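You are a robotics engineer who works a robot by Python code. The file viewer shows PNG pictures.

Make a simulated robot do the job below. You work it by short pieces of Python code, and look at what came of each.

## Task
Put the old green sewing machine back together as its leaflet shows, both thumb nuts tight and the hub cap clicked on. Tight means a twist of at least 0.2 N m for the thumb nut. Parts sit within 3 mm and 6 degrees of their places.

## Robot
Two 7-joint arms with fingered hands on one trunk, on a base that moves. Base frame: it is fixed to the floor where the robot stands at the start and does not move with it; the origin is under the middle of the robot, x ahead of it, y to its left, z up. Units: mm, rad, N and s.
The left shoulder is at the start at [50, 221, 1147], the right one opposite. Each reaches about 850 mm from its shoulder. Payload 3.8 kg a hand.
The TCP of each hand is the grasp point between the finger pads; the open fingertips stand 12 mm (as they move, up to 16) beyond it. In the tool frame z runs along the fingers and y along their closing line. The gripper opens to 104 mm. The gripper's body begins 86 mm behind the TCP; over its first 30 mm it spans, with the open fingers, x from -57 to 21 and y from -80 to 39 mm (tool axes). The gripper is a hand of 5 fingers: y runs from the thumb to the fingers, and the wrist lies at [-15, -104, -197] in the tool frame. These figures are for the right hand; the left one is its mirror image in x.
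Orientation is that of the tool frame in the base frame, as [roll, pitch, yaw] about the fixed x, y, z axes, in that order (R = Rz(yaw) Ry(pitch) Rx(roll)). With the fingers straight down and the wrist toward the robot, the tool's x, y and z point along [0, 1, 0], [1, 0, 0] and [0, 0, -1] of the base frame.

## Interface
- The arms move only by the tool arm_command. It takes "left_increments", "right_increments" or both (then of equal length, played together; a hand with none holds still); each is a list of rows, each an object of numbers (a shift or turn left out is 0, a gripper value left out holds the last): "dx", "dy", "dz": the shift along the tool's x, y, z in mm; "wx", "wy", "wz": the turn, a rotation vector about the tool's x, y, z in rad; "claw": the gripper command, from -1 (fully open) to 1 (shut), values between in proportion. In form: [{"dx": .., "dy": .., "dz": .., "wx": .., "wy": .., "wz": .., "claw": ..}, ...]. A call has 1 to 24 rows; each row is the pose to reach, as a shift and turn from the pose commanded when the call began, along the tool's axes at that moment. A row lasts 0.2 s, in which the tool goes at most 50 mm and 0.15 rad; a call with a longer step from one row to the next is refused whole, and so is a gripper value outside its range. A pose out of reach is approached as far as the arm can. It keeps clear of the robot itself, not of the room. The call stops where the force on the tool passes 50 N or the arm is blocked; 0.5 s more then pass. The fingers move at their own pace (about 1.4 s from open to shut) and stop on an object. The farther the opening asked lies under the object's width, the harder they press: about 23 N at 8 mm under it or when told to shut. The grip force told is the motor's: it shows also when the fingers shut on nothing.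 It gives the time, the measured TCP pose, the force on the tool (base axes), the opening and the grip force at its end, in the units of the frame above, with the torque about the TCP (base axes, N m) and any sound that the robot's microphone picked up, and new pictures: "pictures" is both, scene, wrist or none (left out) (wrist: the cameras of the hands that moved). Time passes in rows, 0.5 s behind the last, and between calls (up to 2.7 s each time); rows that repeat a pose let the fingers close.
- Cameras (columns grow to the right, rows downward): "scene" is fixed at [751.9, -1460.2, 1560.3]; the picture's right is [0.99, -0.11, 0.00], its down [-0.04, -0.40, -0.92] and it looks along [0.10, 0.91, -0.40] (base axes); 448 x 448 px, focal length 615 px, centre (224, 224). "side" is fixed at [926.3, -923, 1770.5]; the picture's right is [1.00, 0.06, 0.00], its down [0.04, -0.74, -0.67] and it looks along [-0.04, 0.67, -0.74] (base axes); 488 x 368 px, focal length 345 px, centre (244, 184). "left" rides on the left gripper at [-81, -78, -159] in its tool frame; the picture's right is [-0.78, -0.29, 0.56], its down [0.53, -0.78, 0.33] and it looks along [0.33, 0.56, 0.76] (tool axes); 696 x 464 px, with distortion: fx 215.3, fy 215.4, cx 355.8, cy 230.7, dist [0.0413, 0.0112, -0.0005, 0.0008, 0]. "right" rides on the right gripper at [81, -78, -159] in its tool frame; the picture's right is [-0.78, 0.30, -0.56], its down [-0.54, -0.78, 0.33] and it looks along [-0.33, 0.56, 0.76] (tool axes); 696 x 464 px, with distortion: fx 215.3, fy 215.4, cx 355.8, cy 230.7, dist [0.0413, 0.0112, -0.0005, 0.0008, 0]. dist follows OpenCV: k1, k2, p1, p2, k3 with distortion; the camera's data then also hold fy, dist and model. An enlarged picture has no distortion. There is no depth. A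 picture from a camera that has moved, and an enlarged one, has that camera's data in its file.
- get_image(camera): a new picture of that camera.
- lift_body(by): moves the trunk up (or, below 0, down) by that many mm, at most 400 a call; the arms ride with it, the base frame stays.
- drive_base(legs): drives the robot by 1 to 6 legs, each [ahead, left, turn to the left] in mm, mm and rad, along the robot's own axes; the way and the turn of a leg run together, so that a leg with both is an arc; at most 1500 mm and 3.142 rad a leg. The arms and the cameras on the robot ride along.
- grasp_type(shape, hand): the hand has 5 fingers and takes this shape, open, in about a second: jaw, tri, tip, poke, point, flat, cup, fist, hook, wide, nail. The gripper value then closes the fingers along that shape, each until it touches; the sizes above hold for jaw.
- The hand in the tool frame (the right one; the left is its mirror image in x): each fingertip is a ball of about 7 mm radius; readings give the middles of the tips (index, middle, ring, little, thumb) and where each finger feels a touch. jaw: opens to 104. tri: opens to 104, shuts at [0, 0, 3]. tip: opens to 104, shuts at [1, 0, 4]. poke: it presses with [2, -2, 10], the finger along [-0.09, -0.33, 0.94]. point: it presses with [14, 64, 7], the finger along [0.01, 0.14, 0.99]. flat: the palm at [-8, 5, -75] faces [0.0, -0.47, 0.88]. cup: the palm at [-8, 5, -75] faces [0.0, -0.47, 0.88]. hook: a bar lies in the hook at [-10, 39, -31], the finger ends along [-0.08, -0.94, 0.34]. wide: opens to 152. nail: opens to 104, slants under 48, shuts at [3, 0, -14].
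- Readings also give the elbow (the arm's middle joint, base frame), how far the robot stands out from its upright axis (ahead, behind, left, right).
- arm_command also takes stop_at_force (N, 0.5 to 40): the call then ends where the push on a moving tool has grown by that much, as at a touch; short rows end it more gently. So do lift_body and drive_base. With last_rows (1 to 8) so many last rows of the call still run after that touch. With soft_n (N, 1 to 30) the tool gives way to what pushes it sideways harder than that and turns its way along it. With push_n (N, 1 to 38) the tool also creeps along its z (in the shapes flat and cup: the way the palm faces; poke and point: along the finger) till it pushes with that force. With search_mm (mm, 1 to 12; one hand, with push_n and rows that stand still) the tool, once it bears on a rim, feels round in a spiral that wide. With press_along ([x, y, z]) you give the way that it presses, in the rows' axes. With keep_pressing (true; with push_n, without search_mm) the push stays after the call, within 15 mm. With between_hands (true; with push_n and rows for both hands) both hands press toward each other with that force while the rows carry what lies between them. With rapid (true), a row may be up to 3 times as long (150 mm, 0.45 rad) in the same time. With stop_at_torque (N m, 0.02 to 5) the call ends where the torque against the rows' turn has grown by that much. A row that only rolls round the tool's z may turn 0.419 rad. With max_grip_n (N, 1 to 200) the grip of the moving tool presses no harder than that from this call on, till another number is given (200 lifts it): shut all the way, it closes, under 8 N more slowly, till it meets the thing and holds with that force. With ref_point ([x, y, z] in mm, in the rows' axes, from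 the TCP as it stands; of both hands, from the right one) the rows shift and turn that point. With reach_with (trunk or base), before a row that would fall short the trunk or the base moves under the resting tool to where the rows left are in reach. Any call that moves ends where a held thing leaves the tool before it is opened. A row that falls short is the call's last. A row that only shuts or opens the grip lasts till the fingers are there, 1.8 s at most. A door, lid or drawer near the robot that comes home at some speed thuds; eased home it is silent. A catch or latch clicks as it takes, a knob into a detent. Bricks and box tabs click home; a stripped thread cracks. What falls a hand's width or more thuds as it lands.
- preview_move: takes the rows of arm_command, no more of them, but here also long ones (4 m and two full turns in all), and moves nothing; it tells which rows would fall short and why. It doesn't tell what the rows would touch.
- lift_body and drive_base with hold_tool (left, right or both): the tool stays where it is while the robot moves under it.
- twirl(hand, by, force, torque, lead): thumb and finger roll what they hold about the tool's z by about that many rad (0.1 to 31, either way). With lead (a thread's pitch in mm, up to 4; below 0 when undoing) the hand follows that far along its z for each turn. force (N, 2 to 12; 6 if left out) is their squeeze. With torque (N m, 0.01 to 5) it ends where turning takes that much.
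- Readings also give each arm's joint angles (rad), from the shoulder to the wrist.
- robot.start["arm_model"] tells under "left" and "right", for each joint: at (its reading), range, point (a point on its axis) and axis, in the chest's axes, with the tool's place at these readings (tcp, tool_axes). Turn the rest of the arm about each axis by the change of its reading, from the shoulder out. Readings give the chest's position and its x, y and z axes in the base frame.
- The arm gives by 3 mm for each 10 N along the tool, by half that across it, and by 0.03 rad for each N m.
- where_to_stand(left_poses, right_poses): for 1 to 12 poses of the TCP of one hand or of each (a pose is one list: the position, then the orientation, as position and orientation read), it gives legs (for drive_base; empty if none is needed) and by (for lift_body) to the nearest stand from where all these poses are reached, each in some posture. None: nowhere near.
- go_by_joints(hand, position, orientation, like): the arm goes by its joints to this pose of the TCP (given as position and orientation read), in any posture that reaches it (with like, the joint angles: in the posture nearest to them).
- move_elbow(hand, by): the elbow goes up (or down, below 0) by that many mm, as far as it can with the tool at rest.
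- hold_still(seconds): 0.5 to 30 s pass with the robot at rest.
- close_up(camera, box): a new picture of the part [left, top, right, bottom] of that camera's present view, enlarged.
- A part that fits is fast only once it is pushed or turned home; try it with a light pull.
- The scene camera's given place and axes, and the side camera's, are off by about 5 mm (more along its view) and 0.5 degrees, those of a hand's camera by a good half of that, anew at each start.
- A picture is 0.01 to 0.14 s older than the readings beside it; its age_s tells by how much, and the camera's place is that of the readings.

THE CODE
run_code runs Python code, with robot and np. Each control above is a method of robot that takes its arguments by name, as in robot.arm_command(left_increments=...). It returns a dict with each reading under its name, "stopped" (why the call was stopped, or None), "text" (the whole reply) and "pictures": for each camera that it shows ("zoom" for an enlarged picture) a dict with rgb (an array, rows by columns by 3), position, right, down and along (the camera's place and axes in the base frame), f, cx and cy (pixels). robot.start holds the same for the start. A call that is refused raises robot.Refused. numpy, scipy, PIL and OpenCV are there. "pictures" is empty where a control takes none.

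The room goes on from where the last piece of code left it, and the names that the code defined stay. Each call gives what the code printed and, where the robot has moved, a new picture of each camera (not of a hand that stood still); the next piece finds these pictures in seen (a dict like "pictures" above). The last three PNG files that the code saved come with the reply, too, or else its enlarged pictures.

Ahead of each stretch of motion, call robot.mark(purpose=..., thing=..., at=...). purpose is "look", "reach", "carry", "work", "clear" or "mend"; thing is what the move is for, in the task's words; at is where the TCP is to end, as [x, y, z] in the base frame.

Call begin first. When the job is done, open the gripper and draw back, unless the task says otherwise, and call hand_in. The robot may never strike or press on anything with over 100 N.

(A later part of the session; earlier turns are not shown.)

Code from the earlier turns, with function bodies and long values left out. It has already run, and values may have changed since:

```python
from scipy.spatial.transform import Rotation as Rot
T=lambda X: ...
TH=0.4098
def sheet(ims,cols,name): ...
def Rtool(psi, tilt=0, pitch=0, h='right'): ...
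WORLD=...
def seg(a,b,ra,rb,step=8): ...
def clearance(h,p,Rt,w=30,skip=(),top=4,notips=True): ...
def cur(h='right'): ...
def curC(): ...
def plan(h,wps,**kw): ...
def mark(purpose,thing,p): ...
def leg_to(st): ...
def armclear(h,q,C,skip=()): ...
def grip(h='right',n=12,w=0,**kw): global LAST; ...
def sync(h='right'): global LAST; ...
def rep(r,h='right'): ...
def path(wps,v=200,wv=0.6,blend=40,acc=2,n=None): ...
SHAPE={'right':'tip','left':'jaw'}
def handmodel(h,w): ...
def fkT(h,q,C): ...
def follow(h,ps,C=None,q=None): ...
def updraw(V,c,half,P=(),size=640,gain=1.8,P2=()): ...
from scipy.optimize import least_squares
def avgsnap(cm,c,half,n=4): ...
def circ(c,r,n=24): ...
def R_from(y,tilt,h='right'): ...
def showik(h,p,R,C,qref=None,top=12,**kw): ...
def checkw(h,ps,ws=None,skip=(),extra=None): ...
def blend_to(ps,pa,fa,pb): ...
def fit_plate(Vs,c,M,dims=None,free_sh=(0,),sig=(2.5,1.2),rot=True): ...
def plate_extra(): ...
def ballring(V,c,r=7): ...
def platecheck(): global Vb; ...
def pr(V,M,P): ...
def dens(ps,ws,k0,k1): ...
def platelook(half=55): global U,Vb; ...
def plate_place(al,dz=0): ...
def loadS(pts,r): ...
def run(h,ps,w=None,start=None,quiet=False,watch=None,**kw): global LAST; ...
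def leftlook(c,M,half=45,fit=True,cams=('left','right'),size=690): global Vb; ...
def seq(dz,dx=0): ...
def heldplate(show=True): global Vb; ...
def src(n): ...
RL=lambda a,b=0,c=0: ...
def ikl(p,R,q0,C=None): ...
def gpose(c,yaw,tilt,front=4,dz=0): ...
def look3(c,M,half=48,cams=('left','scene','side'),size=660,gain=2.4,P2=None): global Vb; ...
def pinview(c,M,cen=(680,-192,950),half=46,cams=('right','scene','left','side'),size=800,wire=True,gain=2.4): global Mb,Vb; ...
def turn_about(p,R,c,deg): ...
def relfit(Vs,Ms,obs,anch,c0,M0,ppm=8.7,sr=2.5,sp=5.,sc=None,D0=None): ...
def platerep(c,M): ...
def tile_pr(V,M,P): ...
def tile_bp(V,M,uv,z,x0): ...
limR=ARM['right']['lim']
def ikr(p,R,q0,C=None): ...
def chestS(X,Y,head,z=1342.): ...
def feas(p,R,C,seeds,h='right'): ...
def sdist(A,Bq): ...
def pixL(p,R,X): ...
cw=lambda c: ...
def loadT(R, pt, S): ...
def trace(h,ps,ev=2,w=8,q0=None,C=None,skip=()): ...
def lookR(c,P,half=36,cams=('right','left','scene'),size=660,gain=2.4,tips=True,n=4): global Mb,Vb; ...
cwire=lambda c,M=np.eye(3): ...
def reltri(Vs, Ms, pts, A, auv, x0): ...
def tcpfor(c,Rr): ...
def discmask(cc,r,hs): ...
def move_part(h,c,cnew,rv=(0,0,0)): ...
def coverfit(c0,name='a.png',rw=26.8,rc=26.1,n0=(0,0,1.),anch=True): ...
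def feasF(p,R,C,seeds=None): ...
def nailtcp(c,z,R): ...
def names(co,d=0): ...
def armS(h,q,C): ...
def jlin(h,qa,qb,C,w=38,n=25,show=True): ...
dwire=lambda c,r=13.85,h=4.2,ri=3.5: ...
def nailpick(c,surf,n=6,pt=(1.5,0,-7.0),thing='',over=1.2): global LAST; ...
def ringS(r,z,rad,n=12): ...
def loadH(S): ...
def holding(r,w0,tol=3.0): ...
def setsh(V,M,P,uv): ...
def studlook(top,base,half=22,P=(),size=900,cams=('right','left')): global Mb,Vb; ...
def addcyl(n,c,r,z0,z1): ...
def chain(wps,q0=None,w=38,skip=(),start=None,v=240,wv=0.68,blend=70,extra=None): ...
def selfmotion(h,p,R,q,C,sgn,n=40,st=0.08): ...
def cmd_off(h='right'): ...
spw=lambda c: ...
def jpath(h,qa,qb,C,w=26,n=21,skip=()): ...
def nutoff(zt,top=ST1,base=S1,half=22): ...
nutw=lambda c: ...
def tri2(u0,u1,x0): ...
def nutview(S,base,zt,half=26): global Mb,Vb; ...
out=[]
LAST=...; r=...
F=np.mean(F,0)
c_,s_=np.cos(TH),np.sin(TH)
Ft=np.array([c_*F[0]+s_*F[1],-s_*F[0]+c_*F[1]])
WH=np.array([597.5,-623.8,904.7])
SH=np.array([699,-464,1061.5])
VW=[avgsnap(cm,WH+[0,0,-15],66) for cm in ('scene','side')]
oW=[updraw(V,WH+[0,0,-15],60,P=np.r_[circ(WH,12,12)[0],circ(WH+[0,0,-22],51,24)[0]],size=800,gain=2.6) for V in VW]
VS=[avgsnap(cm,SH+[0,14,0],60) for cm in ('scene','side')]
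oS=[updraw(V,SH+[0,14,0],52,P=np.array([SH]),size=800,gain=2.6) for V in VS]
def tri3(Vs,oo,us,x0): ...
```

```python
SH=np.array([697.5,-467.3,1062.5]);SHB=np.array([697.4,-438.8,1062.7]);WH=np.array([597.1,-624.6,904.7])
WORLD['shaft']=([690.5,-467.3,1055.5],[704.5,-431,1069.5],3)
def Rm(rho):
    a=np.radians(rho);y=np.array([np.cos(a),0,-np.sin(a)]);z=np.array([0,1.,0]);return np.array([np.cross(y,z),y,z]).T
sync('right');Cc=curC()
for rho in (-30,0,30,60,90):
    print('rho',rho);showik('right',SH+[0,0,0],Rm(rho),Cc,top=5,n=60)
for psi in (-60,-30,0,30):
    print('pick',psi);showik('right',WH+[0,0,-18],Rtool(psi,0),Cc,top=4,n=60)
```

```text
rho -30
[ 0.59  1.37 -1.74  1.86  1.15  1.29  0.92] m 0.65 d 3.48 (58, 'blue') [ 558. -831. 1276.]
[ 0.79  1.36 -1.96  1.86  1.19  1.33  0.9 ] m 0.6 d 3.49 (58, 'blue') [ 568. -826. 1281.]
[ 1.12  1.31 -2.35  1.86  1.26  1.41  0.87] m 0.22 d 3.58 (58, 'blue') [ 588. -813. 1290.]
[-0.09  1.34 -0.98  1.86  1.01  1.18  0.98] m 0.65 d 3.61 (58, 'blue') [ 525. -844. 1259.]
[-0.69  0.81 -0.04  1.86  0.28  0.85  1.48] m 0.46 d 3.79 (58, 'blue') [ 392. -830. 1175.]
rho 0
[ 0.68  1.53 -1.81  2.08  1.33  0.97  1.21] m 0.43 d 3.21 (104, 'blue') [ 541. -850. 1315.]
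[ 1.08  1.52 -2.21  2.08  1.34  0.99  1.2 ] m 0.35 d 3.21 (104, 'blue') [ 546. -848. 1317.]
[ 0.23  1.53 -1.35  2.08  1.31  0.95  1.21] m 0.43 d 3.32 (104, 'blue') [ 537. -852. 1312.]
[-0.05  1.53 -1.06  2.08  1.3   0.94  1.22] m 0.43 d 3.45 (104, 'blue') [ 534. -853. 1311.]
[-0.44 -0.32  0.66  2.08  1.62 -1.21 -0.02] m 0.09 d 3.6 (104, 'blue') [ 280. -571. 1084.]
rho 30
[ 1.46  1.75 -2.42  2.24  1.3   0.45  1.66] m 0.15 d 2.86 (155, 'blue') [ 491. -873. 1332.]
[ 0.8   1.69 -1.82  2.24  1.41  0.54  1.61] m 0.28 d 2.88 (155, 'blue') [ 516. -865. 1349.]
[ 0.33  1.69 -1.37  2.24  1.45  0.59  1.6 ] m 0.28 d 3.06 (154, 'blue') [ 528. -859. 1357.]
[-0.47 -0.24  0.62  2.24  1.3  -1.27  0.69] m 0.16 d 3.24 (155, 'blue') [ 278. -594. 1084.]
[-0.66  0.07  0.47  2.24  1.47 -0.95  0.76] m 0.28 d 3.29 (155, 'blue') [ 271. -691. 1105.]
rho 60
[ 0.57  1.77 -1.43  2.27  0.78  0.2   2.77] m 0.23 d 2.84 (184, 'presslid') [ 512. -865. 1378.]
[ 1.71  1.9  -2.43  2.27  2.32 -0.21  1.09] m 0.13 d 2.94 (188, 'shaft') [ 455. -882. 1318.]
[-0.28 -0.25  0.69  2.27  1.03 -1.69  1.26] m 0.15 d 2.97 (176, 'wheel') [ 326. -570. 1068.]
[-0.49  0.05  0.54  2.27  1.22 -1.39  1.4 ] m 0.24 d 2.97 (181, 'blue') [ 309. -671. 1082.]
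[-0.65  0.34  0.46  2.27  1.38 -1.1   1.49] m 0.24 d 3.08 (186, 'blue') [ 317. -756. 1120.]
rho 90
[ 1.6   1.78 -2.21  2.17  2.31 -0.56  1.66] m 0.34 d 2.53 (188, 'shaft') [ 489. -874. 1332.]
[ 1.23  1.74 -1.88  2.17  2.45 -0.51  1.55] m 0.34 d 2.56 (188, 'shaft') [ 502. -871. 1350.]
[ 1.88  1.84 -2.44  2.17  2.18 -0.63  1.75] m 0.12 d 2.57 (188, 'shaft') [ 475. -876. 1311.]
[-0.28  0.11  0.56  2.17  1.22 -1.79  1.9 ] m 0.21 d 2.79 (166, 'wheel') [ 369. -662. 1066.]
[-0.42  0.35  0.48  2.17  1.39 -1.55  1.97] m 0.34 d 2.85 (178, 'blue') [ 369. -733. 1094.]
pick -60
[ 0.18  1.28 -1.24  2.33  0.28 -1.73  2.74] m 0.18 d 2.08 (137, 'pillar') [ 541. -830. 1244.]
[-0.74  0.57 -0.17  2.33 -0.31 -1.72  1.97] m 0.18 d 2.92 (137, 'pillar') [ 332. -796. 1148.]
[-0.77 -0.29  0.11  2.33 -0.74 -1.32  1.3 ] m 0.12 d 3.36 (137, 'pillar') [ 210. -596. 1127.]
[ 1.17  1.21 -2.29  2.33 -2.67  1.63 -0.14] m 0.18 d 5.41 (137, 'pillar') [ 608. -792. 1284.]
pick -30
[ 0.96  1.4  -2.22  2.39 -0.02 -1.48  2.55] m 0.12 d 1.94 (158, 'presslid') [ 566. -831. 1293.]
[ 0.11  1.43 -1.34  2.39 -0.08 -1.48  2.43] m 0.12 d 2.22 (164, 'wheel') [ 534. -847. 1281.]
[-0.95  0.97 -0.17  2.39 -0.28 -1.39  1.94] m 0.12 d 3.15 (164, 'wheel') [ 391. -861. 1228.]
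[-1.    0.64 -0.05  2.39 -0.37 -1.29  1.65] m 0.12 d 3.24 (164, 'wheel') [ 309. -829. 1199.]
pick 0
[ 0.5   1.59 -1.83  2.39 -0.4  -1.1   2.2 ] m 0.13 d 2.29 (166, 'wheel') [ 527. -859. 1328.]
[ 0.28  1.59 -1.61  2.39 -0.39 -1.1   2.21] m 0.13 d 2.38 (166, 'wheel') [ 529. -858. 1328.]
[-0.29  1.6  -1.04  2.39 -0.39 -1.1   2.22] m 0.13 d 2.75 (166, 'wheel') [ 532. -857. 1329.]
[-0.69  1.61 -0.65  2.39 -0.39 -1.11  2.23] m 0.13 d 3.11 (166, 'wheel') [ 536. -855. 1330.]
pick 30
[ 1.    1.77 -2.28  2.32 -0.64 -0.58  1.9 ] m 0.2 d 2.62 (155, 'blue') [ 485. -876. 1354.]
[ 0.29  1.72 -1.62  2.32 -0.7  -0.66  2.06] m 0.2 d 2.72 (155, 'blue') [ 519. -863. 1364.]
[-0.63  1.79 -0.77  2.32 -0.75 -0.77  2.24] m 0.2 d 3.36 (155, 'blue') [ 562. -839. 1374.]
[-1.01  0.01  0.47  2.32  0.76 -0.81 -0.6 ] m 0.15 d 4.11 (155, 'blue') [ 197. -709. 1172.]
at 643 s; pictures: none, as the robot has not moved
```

```python
p,R=cur('right')
def viaR(R0,R1,f):
    return (Rot.from_matrix(R0)*Rot.from_rotvec(f*(Rot.from_matrix(R0).inv()*Rot.from_matrix(R1)).as_rotvec())).as_matrix()
for psi in (0,20,40,60):
    Rp=Rtool(psi,0);pp=WH+[0,0,-18]
    wps=[(p+[0,0,40],R),([760,-370,1178],Rtool(20,0)),([770,-560,1060],Rtool(psi,0)),([690,-630,950],Rp),(pp+[10,0,45],Rp),(pp,Rp)]
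    ps,Q,info=chain(wps,w=42,skip=('wheel','wheelhub'));print('psi',psi,info)
    for rho in (0,30,90):
        R1=Rm(rho)
        w2=[(pp+[0,0,30],Rp),([640,-600,985],viaR(Rp,R1,0.35)),([685,-540,1050],viaR(Rp,R1,0.9)),(SH+[0,-30,0],R1),(SH+[0,20,0],R1)]
        ps2,Q2,info=chain(w2,q0=Q[-1],start=(pp,Rp),w=42,skip=('wheel','wheelhub','shaft'));print('    rho',rho,info)
```

```text
psi 0 {'n': 22, 'err': 0.0, 'm': 0.01, 'dq': 0.2, 'q6min': 0.91, 'arm': (114, 'towel'), 'hand': ('index/board', 18.8), 'end': [0.88, 1.6, -2.21, 2.39, -0.4, -1.09, 2.19]}
    rho 0 {'n': 20, 'err': 86.4, 'm': 0.0, 'dq': 0.23, 'q6min': 0.09, 'arm': (149, 'blue'), 'hand': ('tips/pillar', 0.3), 'end': [2.06, 2.57, -2.57, 2.32, -0.75, 0.49, 3.0]}
    rho 30 {'n': 20, 'err': 0.1, 'm': 0.0, 'dq': 0.57, 'q6min': 0.03, 'arm': (151, 'blue'), 'hand': ('tips/pillar', 0.3), 'end': [1.61, 1.7, -2.57, 2.25, 1.47, 0.45, 1.5]}
    rho 90 {'n': 24, 'err': 2.0, 'm': 0.0, 'dq': 0.24, 'q6min': 0.46, 'arm': (170, 'wheel'), 'hand': ('tips/pillar', 0.3), 'end': [1.13, 1.69, -1.78, 2.18, 2.42, -0.46, 1.62]}
psi 20 {'n': 22, 'err': 0.1, 'm': 0.01, 'dq': 0.25, 'q6min': 0.57, 'arm': (114, 'towel'), 'hand': ('index/board', 18.8), 'end': [1.27, 1.79, -2.55, 2.35, -0.54, -0.72, 1.89]}
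    rho 0 {'n': 20, 'err': 0.0, 'm': 0.0, 'dq': 0.46, 'q6min': 0.04, 'arm': (98, 'blue'), 'hand': ('tips/pillar', 0.3), 'end': [1.4, 1.43, -2.55, 2.1, 1.45, 1.03, 1.13]}
    rho 30 {'n': 21, 'err': 0.1, 'm': 0.0, 'dq': 0.34, 'q6min': 0.02, 'arm': (154, 'blue'), 'hand': ('tips/pillar', 0.3), 'end': [1.61, 1.7, -2.57, 2.25, 1.47, 0.45, 1.5]}
    rho 90 {'n': 25, 'err': 0.0, 'm': 0.03, 'dq': 0.27, 'q6min': 0.45, 'arm': (167, 'blue'), 'hand': ('tips/pillar', 0.3), 'end': [1.01, 1.69, -1.66, 2.18, 2.45, -0.45, 1.59]}
psi 40 {'n': 22, 'err': 0.1, 'm': 0.0, 'dq': 0.42, 'q6min': 0.28, 'arm': (114, 'towel'), 'hand': ('index/board', 18.8), 'end': [1.39, 1.93, -2.57, 2.28, -0.47, -0.33, 1.47]}
    rho 0 {'n': 21, 'err': 0.0, 'm': 0.0, 'dq': 0.3, 'q6min': 0.01, 'arm': (103, 'blue'), 'hand': ('tips/pillar', 0.3), 'end': [1.4, 1.43, -2.55, 2.1, 1.45, 1.03, 1.13]}
    rho 30 {'n': 22, 'err': 0.0, 'm': 0.04, 'dq': 0.24, 'q6min': 0.01, 'arm': (149, 'blue'), 'hand': ('tips/pillar', 0.3), 'end': [1.39, 1.67, -2.36, 2.25, 1.49, 0.48, 1.5]}
    rho 90 {'n': 27, 'err': 12.8, 'm': 0.0, 'dq': 0.44, 'q6min': 0.05, 'arm': (153, 'blue'), 'hand': ('tips/pillar', 0.3), 'end': [-0.85, 2.57, -0.36, 2.23, 1.45, 0.85, 3.0]}
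psi 60 {'n': 22, 'err': 0.0, 'm': 0.06, 'dq': 0.39, 'q6min': 0.1, 'arm': (114, 'towel'), 'hand': ('index/board', 18.8), 'end': [1.43, 1.95, -2.51, 2.2, 1.0, -0.1, -0.23]}
    rho 0 {'n': 22, 'err': 0.1, 'm': 0.1, 'dq': 0.57, 'q6min': 0.0, 'arm': (96, 'blue'), 'hand': ('tips/pillar', 0.3), 'end': [0.15, 1.48, -1.24, 2.1, 1.35, 0.91, 1.16]}
    rho 30 {'n': 24, 'err': 0.0, 'm': 0.1, 'dq': 0.61, 'q6min': 0.04, 'arm': (142, 'blue'), 'hand': ('tips/pillar', 0.3), 'end': [-0.03, 1.65, -0.99, 2.25, 1.57, 0.59, 1.49]}
    rho 90 {'n': 29, 'err': 0.0, 'm': 0.1, 'dq': 0.19, 'q6min': 0.1, 'arm': (142, 'blue'), 'hand': ('tips/pillar', 0.3), 'end': [1.02, 1.69, -1.68, 2.18, 2.44, -0.45, 1.6]}
at 643 s; pictures: none, as the robot has not moved
```

```python
import time,itertools
CAP=np.array([758.5,-759.5,886.]);PA=np.array([870,-662.8,949.]);PB=np.array([870.5,-721.7,947.5]);FA=np.array([631.5,-519.7,876.7]);FB=np.array([898.5,-759,876.7])
BL=np.array([617.6,-724.8,920.7]);YE=np.array([616,-800,920.7]);B1=np.array([698,-326.3,1109.6]);B2=np.array([698,-391.2,1109.6])
def qchain(wps,start,q0,C):
    ps=path([start]+[(np.array(a,float),b) for a,b in wps],v=330,wv=0.9,blend=70)[2:-3]+[(np.array(wps[-1][0],float),wps[-1][1])]
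    Q=follow('right',ps,C,q0);err=max(np.linalg.norm(fkT('right',q,C)[0]-a) for q,(a,b) in zip(Q,ps))
    m=np.minimum(Q-limR[:,0],limR[:,1]-Q);ac=min(armclear('right',q,C)[0] for q in Q[::3])
    cost=err*2+max(0,0.2-m[:,3].min())*40+max(0,0.15-np.delete(m,2,1).min())*30+max(0,0.35-np.abs(Q[:,5]).min())*10+max(0,45-ac)*0.2+np.abs(np.diff(np.r_[[q0],Q],axis=0)).sum()*0.15
    return Q[-1],cost,(round(err),round(float(m[:,3].min()),2),round(float(np.delete(m,2,1).min()),2),round(float(np.abs(Q[:,5]).min()),2),ac)
def up_over(a,Ra,b,Rb,ha,hb):
    a=np.array(a,float);b=np.array(b,float);mid=(a+b)/2;mid[2]=(a[2]+ha+b[2]+hb)/2+20;mid[0]=max(mid[0],760)
    return [(a+[0,0,ha],Ra),(mid,viaR(Ra,Rb,.5)),(b+[0,0,hb],Rb),(b,Rb)]
def evalstand(st,verbose=False):
    C=chestS(*st,z=1345.);q=np.array(LAST['right_joint angles']);s=fkT('right',q,C)[:2];s=(s[0]+[0,0,40],s[1]);tot=0;log=[]
    def best(opts):
        nonlocal q,s,tot
        res=[]
        for name,segs in opts:
            qq=q;ss=s;c=0;inf=[]
            for f in segs:
                w=f(ss);qq,cc,i=qchain(w,ss,qq,C);ss=(np.array(w[-1][0],float),w[-1][1]);c+=cc;inf.append(i)
            res.append((c,name,qq,ss,inf))
        c,name,q,s,inf=min(res,key=lambda x:x[0]);tot+=c;log.append((name,round(c,1),inf))
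    def mount(R1): return lambda ss:[(ss[0]+[0,0,35],ss[1]),((ss[0]+SH+[0,-60,30])/2,viaR(ss[1],R1,.45)),(SH+[0,-65,0],R1),(SH+[0,10,0],R1)]
    best([(('wheel',psi),[lambda ss,psi=psi:[([740,-480,1150],viaR(ss[1],Rtool(psi),.5)),([660,-620,1000],Rtool(psi)),(WH+[0,0,30],Rtool(psi)),(WH+[0,0,-18],Rtool(psi))],mount(Rm(90))]) for psi in(-20,0,20)])
    best([(('cap',psi),[lambda ss,psi=psi:[(ss[0]+[0,-70,0],ss[1]),(CAP+[0,30,90],Rtool(psi)),(CAP,Rtool(psi))],mount(Rm(90))]) for psi in(-40,-20,0)])
    first=True
    for nm,P_,hp,Bk,hb in(('pin',PA,0,B1,70),('pin',PB,0,B2,70),('felt',FA,-15,B1,50),('felt',FB,-15,B2,50),('sp',BL,0,B1,70),('sp',YE,0,B2,70)):
        def topick(ss,psi,P_=P_,hp=hp,first=first):
            if first: return [(ss[0]+[0,-70,0],ss[1]),(P_+[0,0,70],Rtool(psi)),(P_,Rtool(psi))]
            return up_over(ss[0],ss[1],P_+[0,0,hp],Rtool(psi),45,70)
        best([((nm,a,b),[lambda ss,a=a:topick(ss,a),lambda ss,b=b,Bk=Bk,hb=hb:up_over(ss[0],ss[1],Bk+[0,0,hb],Rtool(b),70,50)]) for a,b in((-20,0),(-20,40),(10,10),(10,50))]);first=False
    if verbose:
        for l in log: print('  ',l)
    return round(tot,1),[l[1] for l in log]
t0=time.time();print(evalstand((230,-470,12),True),time.time()-t0)
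```

```text
(('wheel', -20), np.float64(1.6), [(0, 0.22, 0.22, 1.41, 174), (0, 0.24, 0.24, 0.66, 188)])
   (('cap', -40), np.float64(1.4), [(0, 0.66, 0.65, 0.72, 157), (0, 0.71, 0.63, 0.65, 173)])
   (('pin', 10, 50), np.float64(1.4), [(0, 0.72, 0.64, 0.65, 158), (0, 0.7, 0.7, 0.74, 164)])
   (('pin', 10, 50), np.float64(1.2), [(0, 0.66, 0.66, 0.57, 141), (0, 0.6, 0.6, 0.67, 140)])
   (('felt', -20, 0), np.float64(1.5), [(0, 0.45, 0.45, 1.16, 114), (0, 0.48, 0.31, 1.54, 116)])
   (('felt', -20, 40), np.float64(1.6), [(0, 0.69, 0.31, 0.64, 99), (0, 0.56, 0.56, 0.75, 140)])
   (('sp', 10, 50), np.float64(6.3), [(0, 0.15, 0.15, 0.67, 187), (0, 0.14, 0.14, 0.71, 176)])
   (('sp', 10, 50), np.float64(2.0), [(0, 0.22, 0.22, 0.44, 180), (0, 0.22, 0.22, 0.48, 186)])
(np.float64(16.9), [np.float64(1.6), np.float64(1.4), np.float64(1.4), np.float64(1.2), np.float64(1.5), np.float64(1.6), np.float64(6.3), np.float64(2.0)]) 1.1982741355895996
at 643 s; pictures: none, as the robot has not moved
```

```python
for st in [(300.3,-397.7,24.9),(255,-419,24.9),(228,-431,24.9),(200,-444,24.9),(228,-431,15),(200,-430,15),(200,-460,12),(230,-420,10),(200,-420,5),(180,-450,18)]:
    c,l=evalstand(st);print(st,c,[float(x) for x in l])
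```

```text
(300.3, -397.7, 24.9) 274.9 [85.1, 1.9, 4.5, 14.9, 30.2, 19.3, 87.4, 31.6]
(255, -419, 24.9) 73.8 [20.3, 1.6, 1.5, 1.5, 5.2, 1.8, 27.3, 14.6]
(228, -431, 24.9) 40.7 [11.1, 1.5, 1.4, 1.3, 1.6, 1.7, 16.2, 5.7]
(200, -444, 24.9) 20.3 [3.5, 1.5, 1.4, 1.3, 1.6, 1.7, 7.4, 2.1]
(228, -431, 15) 16.9 [2.5, 1.4, 1.4, 1.2, 1.6, 1.7, 5.2, 1.9]
(200, -430, 15) 12.7 [1.7, 1.3, 1.4, 1.2, 1.5, 1.8, 1.9, 1.9]
(200, -460, 12) 12.2 [1.6, 1.3, 1.4, 1.2, 1.5, 1.7, 1.7, 1.8]
(230, -420, 10) 12.6 [1.7, 1.3, 1.4, 1.2, 1.5, 1.7, 1.9, 1.9]
(200, -420, 5) 104.1 [1.5, 1.3, 1.4, 1.4, 1.5, 93.4, 1.9, 1.9]
(180, -450, 18) 12.5 [1.7, 1.3, 1.4, 1.2, 1.5, 1.8, 1.7, 1.9]
at 643 s; pictures: none, as the robot has not moved
```

```python
print(evalstand((225,-465,10),True))
from PIL import Image
a=robot.close_up(camera='side',box=[60,200,300,368])['pictures']['zoom'];b=robot.close_up(camera='scene',box=[0,280,260,448])['pictures']['zoom']
ZA,ZB=a,b
ims=[]
for z in (a,b):
    im=(255*(z['rgb']/255.)**0.6).astype(np.uint8);ims.append(im);print(im.shape)
h=max(i.shape[0] for i in ims);Image.fromarray(np.concatenate([np.pad(i,((0,h-i.shape[0]),(0,0),(0,0))) for i in ims],1)).save('a.png')
```

```text
(('wheel', -20), np.float64(1.6), [(0, 0.25, 0.24, 1.38, 174), (0, 0.27, 0.27, 0.7, 193)])
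   (('cap', -40), np.float64(1.3), [(0, 0.71, 0.67, 0.76, 157), (0, 0.77, 0.64, 0.69, 174)])
   (('pin', 10, 50), np.float64(1.4), [(0, 0.77, 0.65, 0.64, 165), (0, 0.74, 0.74, 0.73, 172)])
   (('pin', 10, 50), np.float64(1.2), [(0, 0.71, 0.71, 0.57, 147), (0, 0.65, 0.65, 0.67, 145)])
   (('felt', -20, 0), np.float64(1.5), [(0, 0.48, 0.48, 1.15, 114), (0, 0.51, 0.33, 1.52, 116)])
   (('felt', -20, 40), np.float64(1.6), [(0, 0.73, 0.34, 0.62, 99), (0, 0.61, 0.61, 0.73, 140)])
   (('sp', 10, 50), np.float64(2.7), [(0, 0.19, 0.19, 0.65, 198), (0, 0.19, 0.19, 0.7, 188)])
   (('sp', 10, 50), np.float64(1.9), [(0, 0.26, 0.26, 0.43, 184), (0, 0.26, 0.26, 0.49, 197)])
(np.float64(13.1), [np.float64(1.6), np.float64(1.3), np.float64(1.4), np.float64(1.2), np.float64(1.5), np.float64(1.6), np.float64(2.7), np.float64(1.9)])
(368, 488, 3)
(448, 448, 3)
at 643 s; pictures: a.png
```

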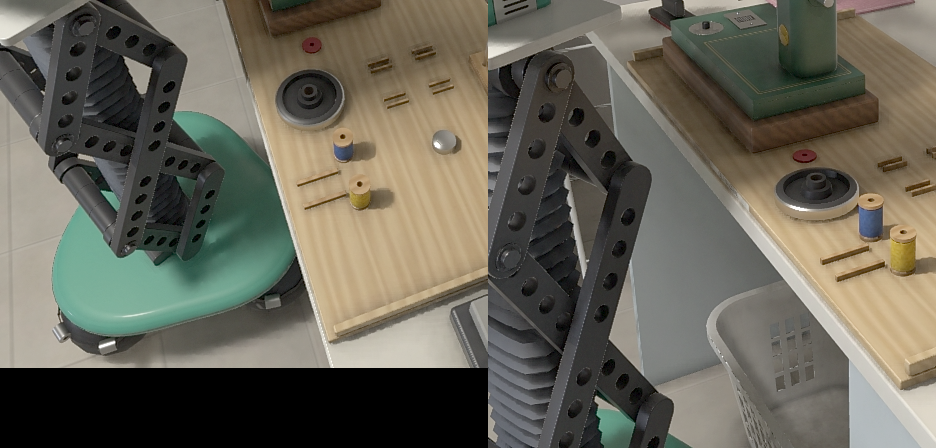

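```python
def bpz(Z,uv,z):
    d=np.array(Z['along'])+np.array(Z['right'])*(uv[0]-Z['cx'])/Z['f']+np.array(Z['down'])*(uv[1]-Z['cy'])/Z['f'];o=np.array(Z['position']);return T(o+d*(z-o[2])/d[2]).round(0)
for z in (250,350,450,550): print(z,[bpz(ZB,uv,z).tolist() for uv in ((708-488,330),(750-488,440),(775-488,285))])
for uv in ((52,290),(75,330),(130,335),(270,295),(297,250),(230,130),(195,112)): print(uv,bpz(ZA,uv,180))
print('panel floor',bpz(ZB,(645-488,378),0),bpz(ZB,(720-488,360),0))
```

```text
250 [[658.0, -15.0, 250.0], [611.0, -327.0, 250.0], [833.0, 55.0, 250.0]]
350 [[616.0, -139.0, 350.0], [573.0, -427.0, 350.0], [778.0, -74.0, 350.0]]
450 [[574.0, -263.0, 450.0], [534.0, -527.0, 450.0], [723.0, -204.0, 450.0]]
550 [[532.0, -387.0, 550.0], [496.0, -627.0, 550.0], [667.0, -333.0, 550.0]]
(52, 290) [   3. -454.  180.]
(75, 330) [  44. -558.  180.]
(130, 335) [ 153. -608.  180.]
(270, 295) [ 453. -631.  180.]
(297, 250) [ 536. -555.  180.]
(230, 130) [ 460. -191.  180.]
(195, 112) [ 385. -105.  180.]
panel floor [582. 207.   0.] [747. 182.  -0.]
at 643 s; pictures: none, as the robot has not moved
```

```python
p,R=cur('right')
pc=p+np.array([-0.6,-6.2,-22.0])-np.array([0.3,-1.3,1.3]);Rc=Rtool(5.6,0,-1.15)
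ps=[(pc+[0,0,5],Rtool(7.5,0,-0.8)),(pc+[0,0,14],Rtool(11,0,-0.4)),(pc+[0,0,25],Rtool(15,0,0)),(pc+[0,0,40],Rtool(18,0,0)),(pc+[0,-2,56],Rtool(19,0,0)),(pc+[0,-4,65],Rtool(19,0,0)),(pc+[0,-5,68],Rtool(19,0,0))]
mark('clear','thumb nut',ps[-1][0])
r=run('right',ps,w=[None,None,None,30,30,30,30],start=(pc,Rc))
leg=leg_to((225,-465,10));print(np.round(leg,3))
# sweep check of both hands
x0,y0,h0=300.3,-397.7,24.9
worst=[]
for f in np.linspace(0,1,9):
    a=leg[2]*f;M=np.eye(2) if abs(a)<1e-6 else np.array([[np.sin(a),-(1-np.cos(a))],[1-np.cos(a),np.sin(a)]])/a
    d=Rot.from_euler('z',h0,degrees=True).as_matrix()[:2,:2]@(M@np.array(leg[:2])*f);Q_=Rot.from_euler('z',a).as_matrix()
    row=[]
    for h in('left','right'):
        pp,RR=cur(h);pn=np.r_[np.array([x0,y0])+d,0]+Q_@(pp-[x0,y0,0]);row.append(clearance(h,pn,Q_@RR,35,top=1)[0])
    worst.append(row)
print(worst)
if min(c[1] for w_ in worst for c in w_)>20:
    mark('reach','handwheel',WH+[0,0,-18])
    r=robot.drive_base(legs=[leg]);LAST=r;rep(r,'right');rep(r,'left');Cc=curC();print(Cc[0].round(1),T([*r['robot x, y, heading'][:2],0]).round(1),np.degrees(r['robot x, y, heading'][2]-TH))
```

```text
t=645.3 stop=None right p=[ 697.95 -191.03 1187.34] ang=(19.15, 0.33, 0.36) F=[-0.2  0.1  0.1] M=[-0.02  0.01  0.02] open=29.3 grip=0.1 elbow=[ 695. -553. 1344.] q=[1.543, 0.4, -1.442, 1.911, 0.925, -1.691, 1.525]
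   tips [0.2, 22.1, 3.6] [-0.6, -22.4, 2.5] {"right joints allow a turn about the tool's z of": [1.92, -3.84]}
   lag [-0.  -1.   0.6]
[-92.346 -41.985  -0.26 ]
[[('tips/towel', 55.0), ('tips/nut1', 42.3)], [('index/towel', 53.8), ('tips/nut1', 43.2)], [('index/towel', 56.3), ('tips/nut2', 46.4)], [('tips/head', 60.5), ('tips/nut2', 42.3)], [('tips/head', 54.6), ('tips/nut2', 43.1)], [('index/head', 54.2), ('tips/nut2', 51.6)], [('index/head', 55.3), ('tips/nut2', 65.9)], [('index/head', 57.0), ('tips/boss1', 67.7)], [('index/head', 59.2), ('tips/boss2', 69.3)]]
t=647.2 stop=None right p=[ 662.24 -367.13 1187.05] ang=(4.17, 0.33, 0.38) F=[-0.1 -0.2 -0.5] M=[0. 0. 0.] open=29.2 grip=0.1 elbow=[ 565. -716. 1344.] q=[1.543, 0.4, -1.442, 1.911, 0.923, -1.691, 1.527]
   tips [0.2, 22.1, 3.6] [-0.6, -22.4, 2.5] {}
   lag [-0.2 -1.3  0.9]
t=647.2 stop=None left p=[ 581.61 -224.36 1040.51] ang=(-3.16, -22.22, 24.14) F=[-0.6 -0.1 -0.4] M=[-0.05  0.02  0.01] open=39.2 grip=0.1 elbow=[ 179.   42. 1307.] q=[0.339, 1.48, -0.998, 2.283, -0.396, -0.295, 1.958]
   tips [0.3, 27.3, 4.3] [0.8, -28.2, 2.9] {}
   lag [-1.4 -2.3  0.7]
[ 196.2 -469.4 1350.7] [ 225.2 -464.4    0. ] 9.98092479117894
at 647 s; pictures: scene, right, left, side
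```

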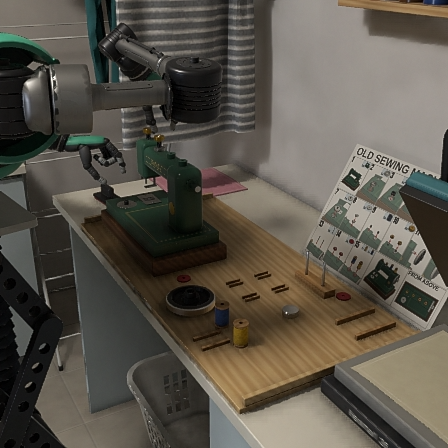

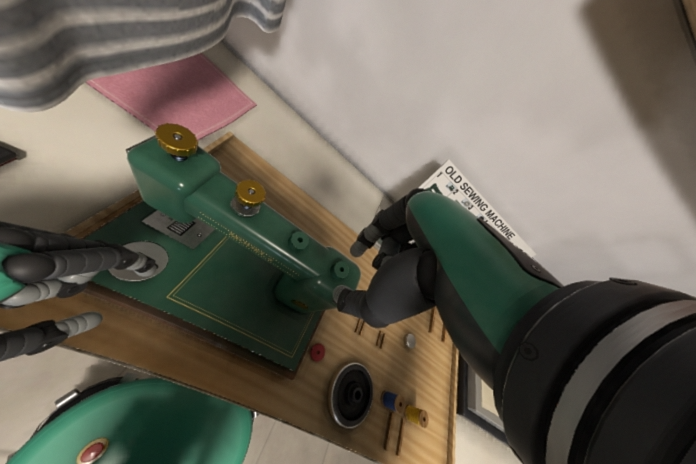

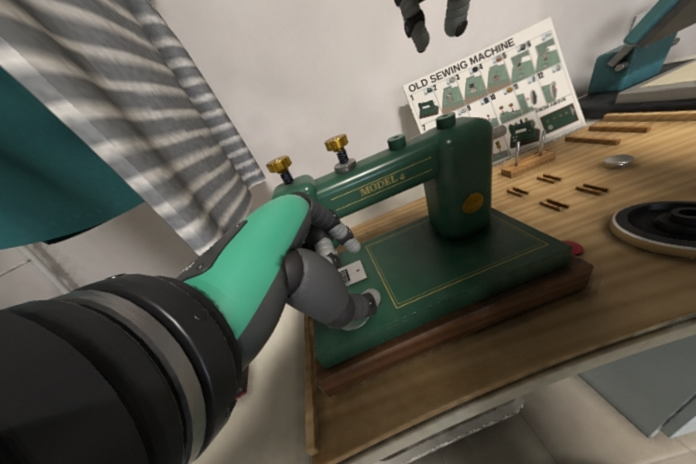

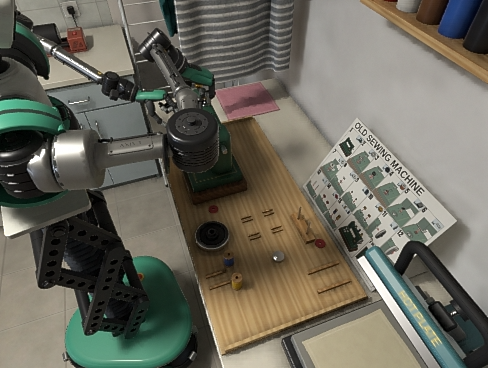

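```python
if '_hm0' not in globals(): _hm0=handmodel
def handmodel(h,w):
    if SHAPE[h] not in('wide','jaw'): return _hm0(h,w)
    S,Lb=_hm0(h,w);keep=np.isin(Lb,['palm','flange','wrist','cam']);S=[S[keep]];Lb=list(Lb[keep]);y=w/2+7;dz=-max(0,y-59)*0.5
    def add(n,s): S.append(s*([-1,1,1,1] if h=='left' else 1));Lb.extend([n]*len(s))
    for nm,x0,x1,z in(('tips',12,6,3),('tips',-10,-11,4),('tips',-29,-28,0),('little',-46,-43,-19)):
        add(nm,np.r_[seg([x0,30,-80],[(x0+x1)/2,max(y-4,45),-42+dz],9.5,8.5),seg([(x0+x1)/2,max(y-4,45),-42+dz],[x1,y,z+dz],8.5,7)])
    add('thumb',seg([7,-28,-93],[2,-y*0.8-5,-50+dz],15,12));add('tips',seg([2,-y*0.8-5,-50+dz],[0,-y,2+dz],11,7.5))
    return np.concatenate(S),np.array(Lb)
mark('reach','handwheel',WH+[0,0,-18])
r=robot.grasp_type(shape='wide',hand='right');LAST=r;SHAPE['right']='wide';rep(r,'right');print(r['right_fingertips'])
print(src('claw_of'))
Rp=Rtool(-20,0);pp=np.array([WH[0],WH[1],887.])-Rp@np.array([-6,0,0])
wps=[([680,-500,1150],Rtool(-8)),([640,-610,1020],Rp),(pp+[0,0,42],Rp)]
ps,Q,info=chain(wps,w=130,skip=('wheel','wheelhub'));print(info)
print(clearance('right',pp,Rp,130,('wheel','wheelhub'),5),clearance('right',pp,Rp,104,('wheel','wheelhub'),5))
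```

```text
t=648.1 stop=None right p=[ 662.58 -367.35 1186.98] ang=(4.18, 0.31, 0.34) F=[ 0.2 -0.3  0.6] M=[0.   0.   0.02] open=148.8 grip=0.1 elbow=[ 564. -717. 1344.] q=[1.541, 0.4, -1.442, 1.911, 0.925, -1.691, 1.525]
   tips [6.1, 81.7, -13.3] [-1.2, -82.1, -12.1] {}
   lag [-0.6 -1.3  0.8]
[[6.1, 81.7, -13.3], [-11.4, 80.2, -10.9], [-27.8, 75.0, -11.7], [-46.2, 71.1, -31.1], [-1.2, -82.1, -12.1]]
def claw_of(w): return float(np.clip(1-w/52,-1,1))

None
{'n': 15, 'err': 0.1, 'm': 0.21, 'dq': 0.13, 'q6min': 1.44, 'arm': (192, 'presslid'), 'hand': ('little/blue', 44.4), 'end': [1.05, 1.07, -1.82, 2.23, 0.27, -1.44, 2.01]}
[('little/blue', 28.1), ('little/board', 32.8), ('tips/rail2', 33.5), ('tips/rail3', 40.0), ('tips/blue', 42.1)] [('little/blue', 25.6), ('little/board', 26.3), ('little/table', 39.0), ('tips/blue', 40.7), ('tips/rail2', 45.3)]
at 648 s; pictures: scene, right, side
```

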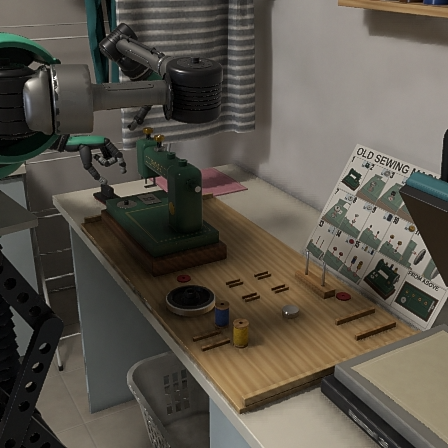

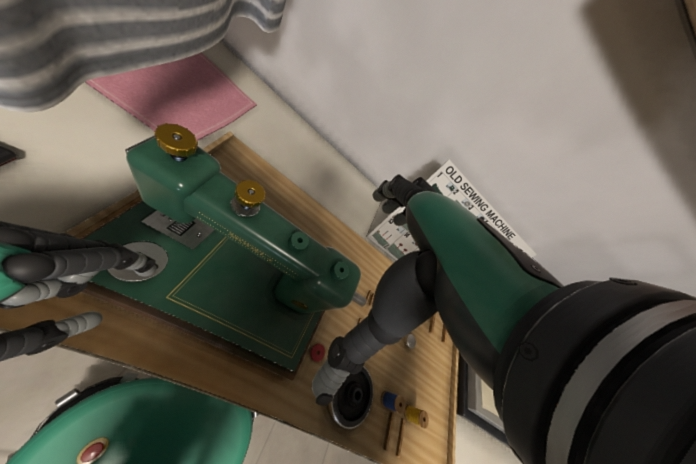

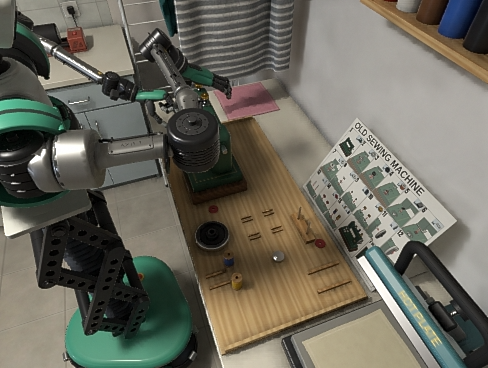

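```python
def claw_of(w): return float(np.clip(1-w/(76 if SHAPE['right']=='wide' else 52),-1,1))
wps=[([680,-500,1150],Rtool(-8)),([640,-610,1020],Rp),(pp+[0,0,34],Rp)]
ps,Q,info=chain(wps,w=130,skip=('wheel','wheelhub'))
r=run('right',ps,w=122);print(r['right_fingertips'])
whw=lambda c:np.r_[circ(c,12,12)[0],circ(np.array(c)-[0,0,15],52.2,36)[0],circ(np.array(c)-[0,0,29],52.2,36)[0]]
lookR(WH+[0,0,-12],whw(WH),half=85,cams=('right','scene','side','left'),size=800)
```

```text
t=651.5 stop=None right p=[ 600.71 -618.63  921.86] ang=(-19.73, 0.24, 0.03) F=[0.6 0.6 0.7] M=[-0.02 -0.01  0.01] open=121.9 grip=0.1 elbow=[ 452. -895. 1258.] q=[1.035, 1.059, -1.829, 2.217, 0.253, -1.429, 2.014]
   tips [5.6, 68.5, -1.7] [0.4, -68.5, -3.8] {"right joints allow a turn about the tool's z of": [1.396, -1.222]}
   lag [-1.8 -1.8 -0.7]
[[5.6, 68.5, -1.7], [-11.0, 68.2, -1.1], [-26.8, 68.5, -4.3], [-42.5, 65.4, -24.7], [0.4, -68.5, -3.8]]
at 652 s; pictures: scene, right, side, a.png
```

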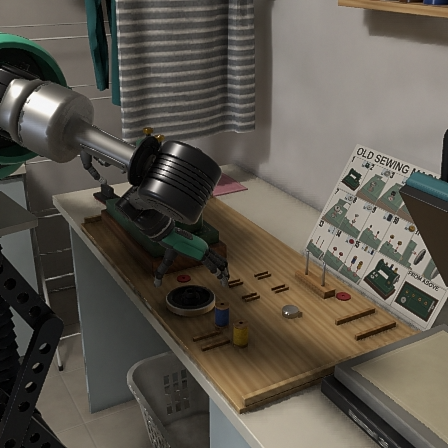

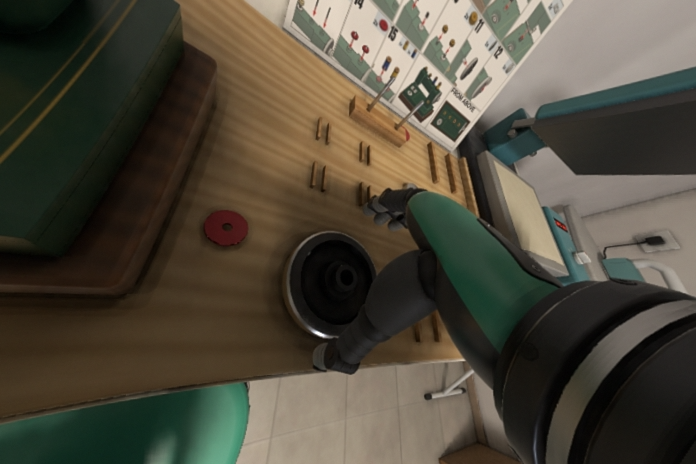

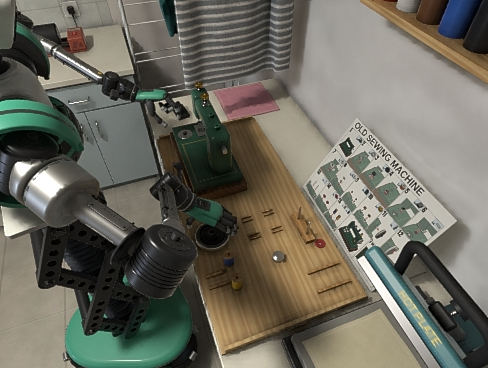

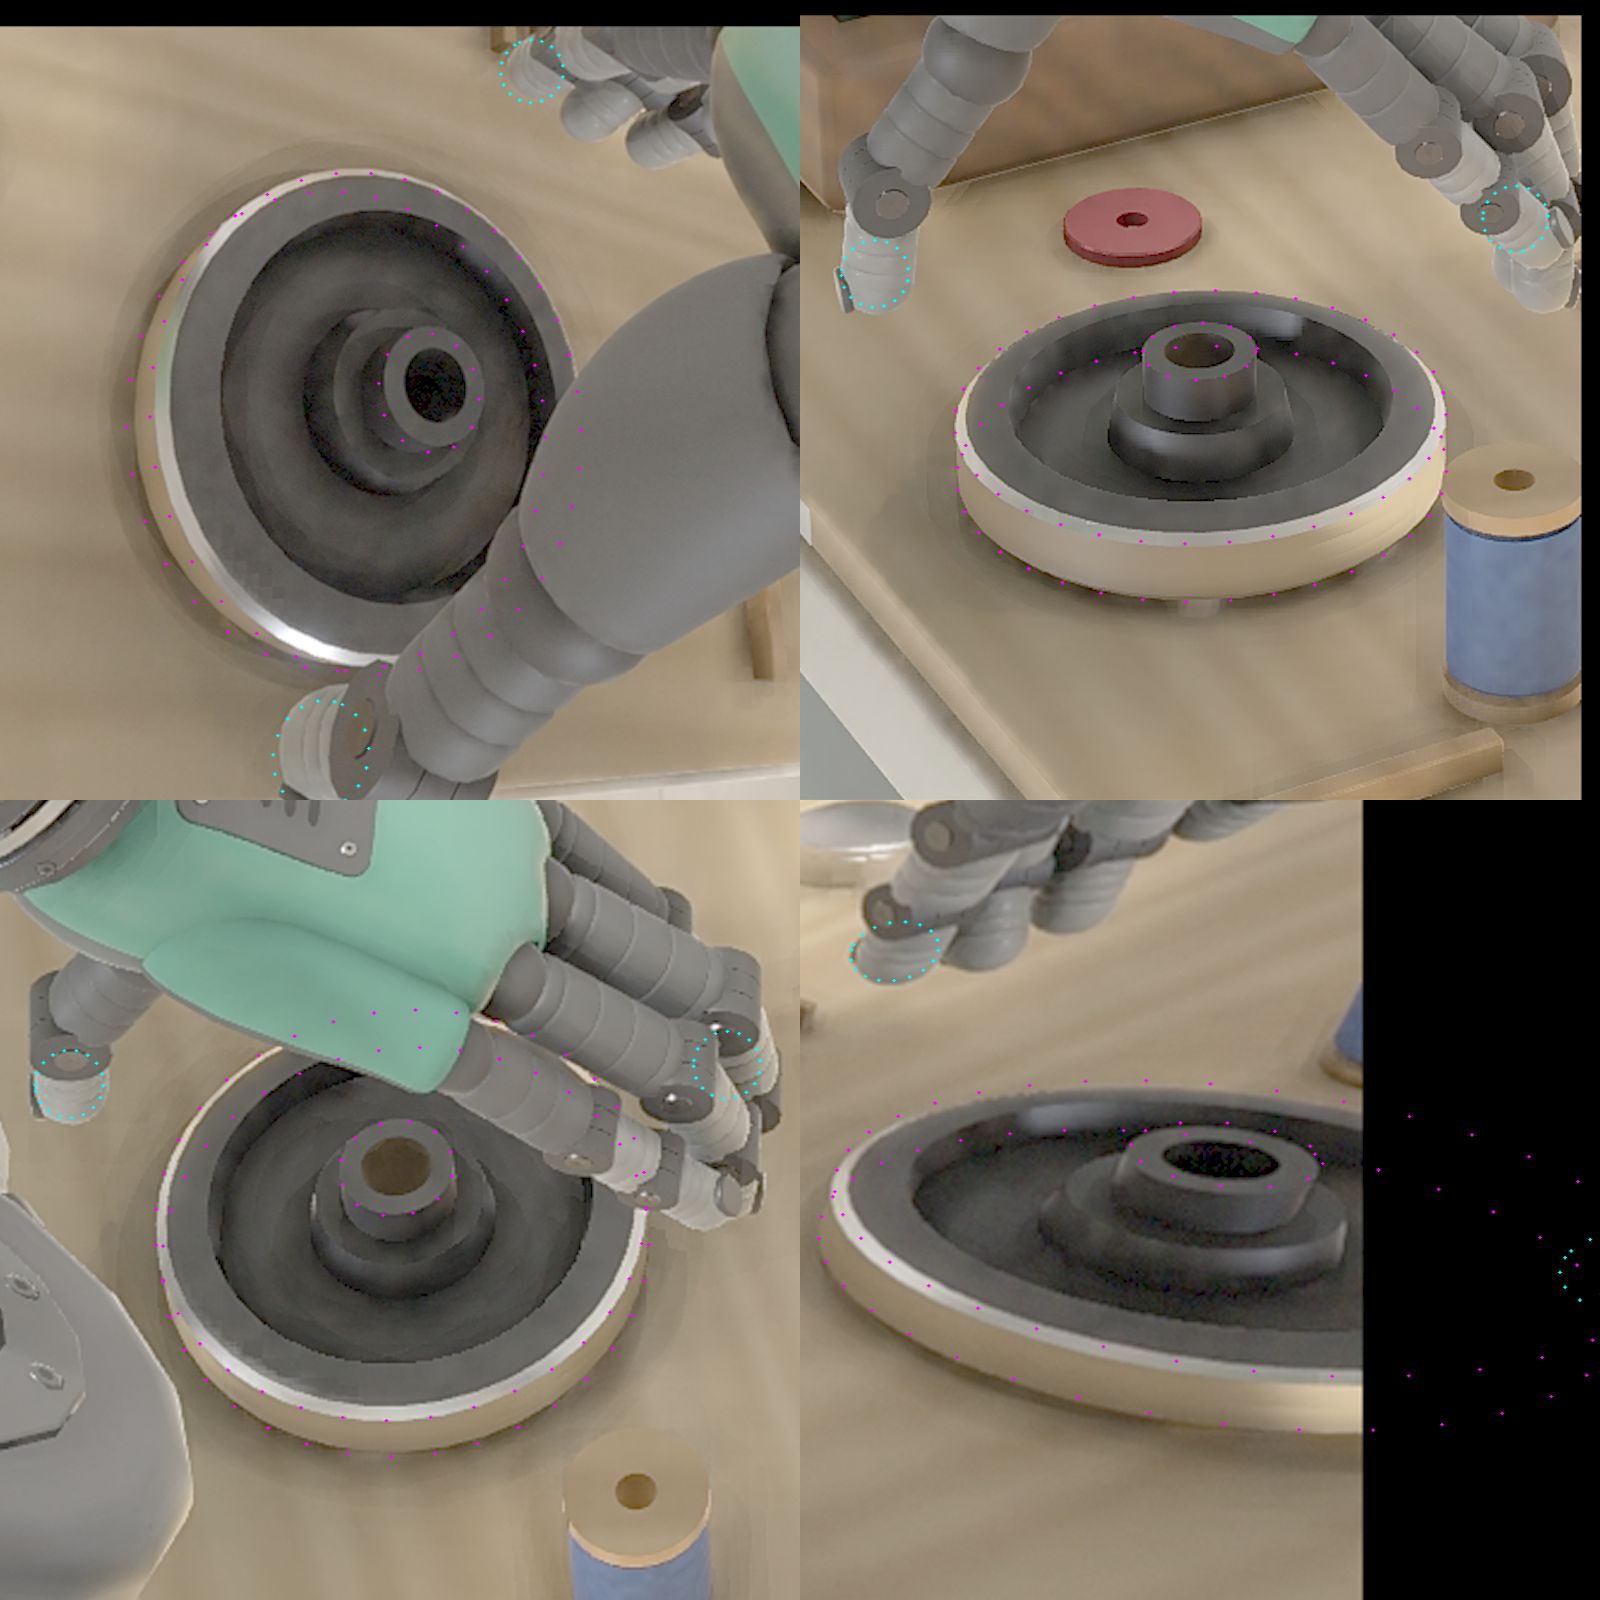

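```python
pe=np.array([pp[0],pp[1],886.5])
r=run('right',plan('right',[(pe,Rp)],v=90),stop_at_force=6)
r=grip('right',200);print(r['right_fingertips'],r.get('right_touch'))
lookR(WH+[0,0,-12],whw(WH),half=75,cams=('right','scene','side','left'),size=800)
```

```text
t=653.5 stop=None right p=[ 600.06 -618.8   885.55] ang=(-20.27, -0.17, 0.16) F=[-0.8 -0.5  0.9] M=[ 0.04  0.   -0.01] open=121.9 grip=0.0 elbow=[ 453. -883. 1240.] q=[0.967, 1.012, -1.843, 2.124, 0.188, -1.382, 2.065]
   tips [5.6, 68.5, -1.7] [0.4, -68.5, -3.8] {"right joints allow a turn about the tool's z of": [1.396, -1.396]}
   lag [-2.1 -1.6  0.6]
t=654.9 stop=None right p=[ 598.43 -617.01  885.8 ] ang=(-20.37, -0.23, -0.05) F=[-0.7  0.3  3.3] M=[ 0.05  0.16 -0.02] open=97.9 grip=22.8 elbow=[ 452. -883. 1243.] q=[0.969, 1.012, -1.841, 2.126, 0.192, -1.382, 2.063]
   tips [6.2, 58.2, 2.9] [-0.2, -60.0, 1.4] {'right_mean force': [0.45, 0.04, 0.21], 'right_touch': [[6.2, 49.9, -5.4], [-11.1, 49.2, 4.5], None, None, [1.2, -51.7, -5.6]], "right joints allow a turn about the tool's z of": [1.396, -1.396]}
   lag [-0.8 -3.5  0.4]
[[6.2, 58.2, 2.9], [-10.5, 55.2, 4.0], [-28.4, 52.3, 0.5], [-41.4, 48.7, -15.3], [-0.2, -60.0, 1.4]] [[6.2, 49.9, -5.4], [-11.1, 49.2, 4.5], None, None, [1.2, -51.7, -5.6]]
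at 655 s; pictures: scene, right, side, a.png
```

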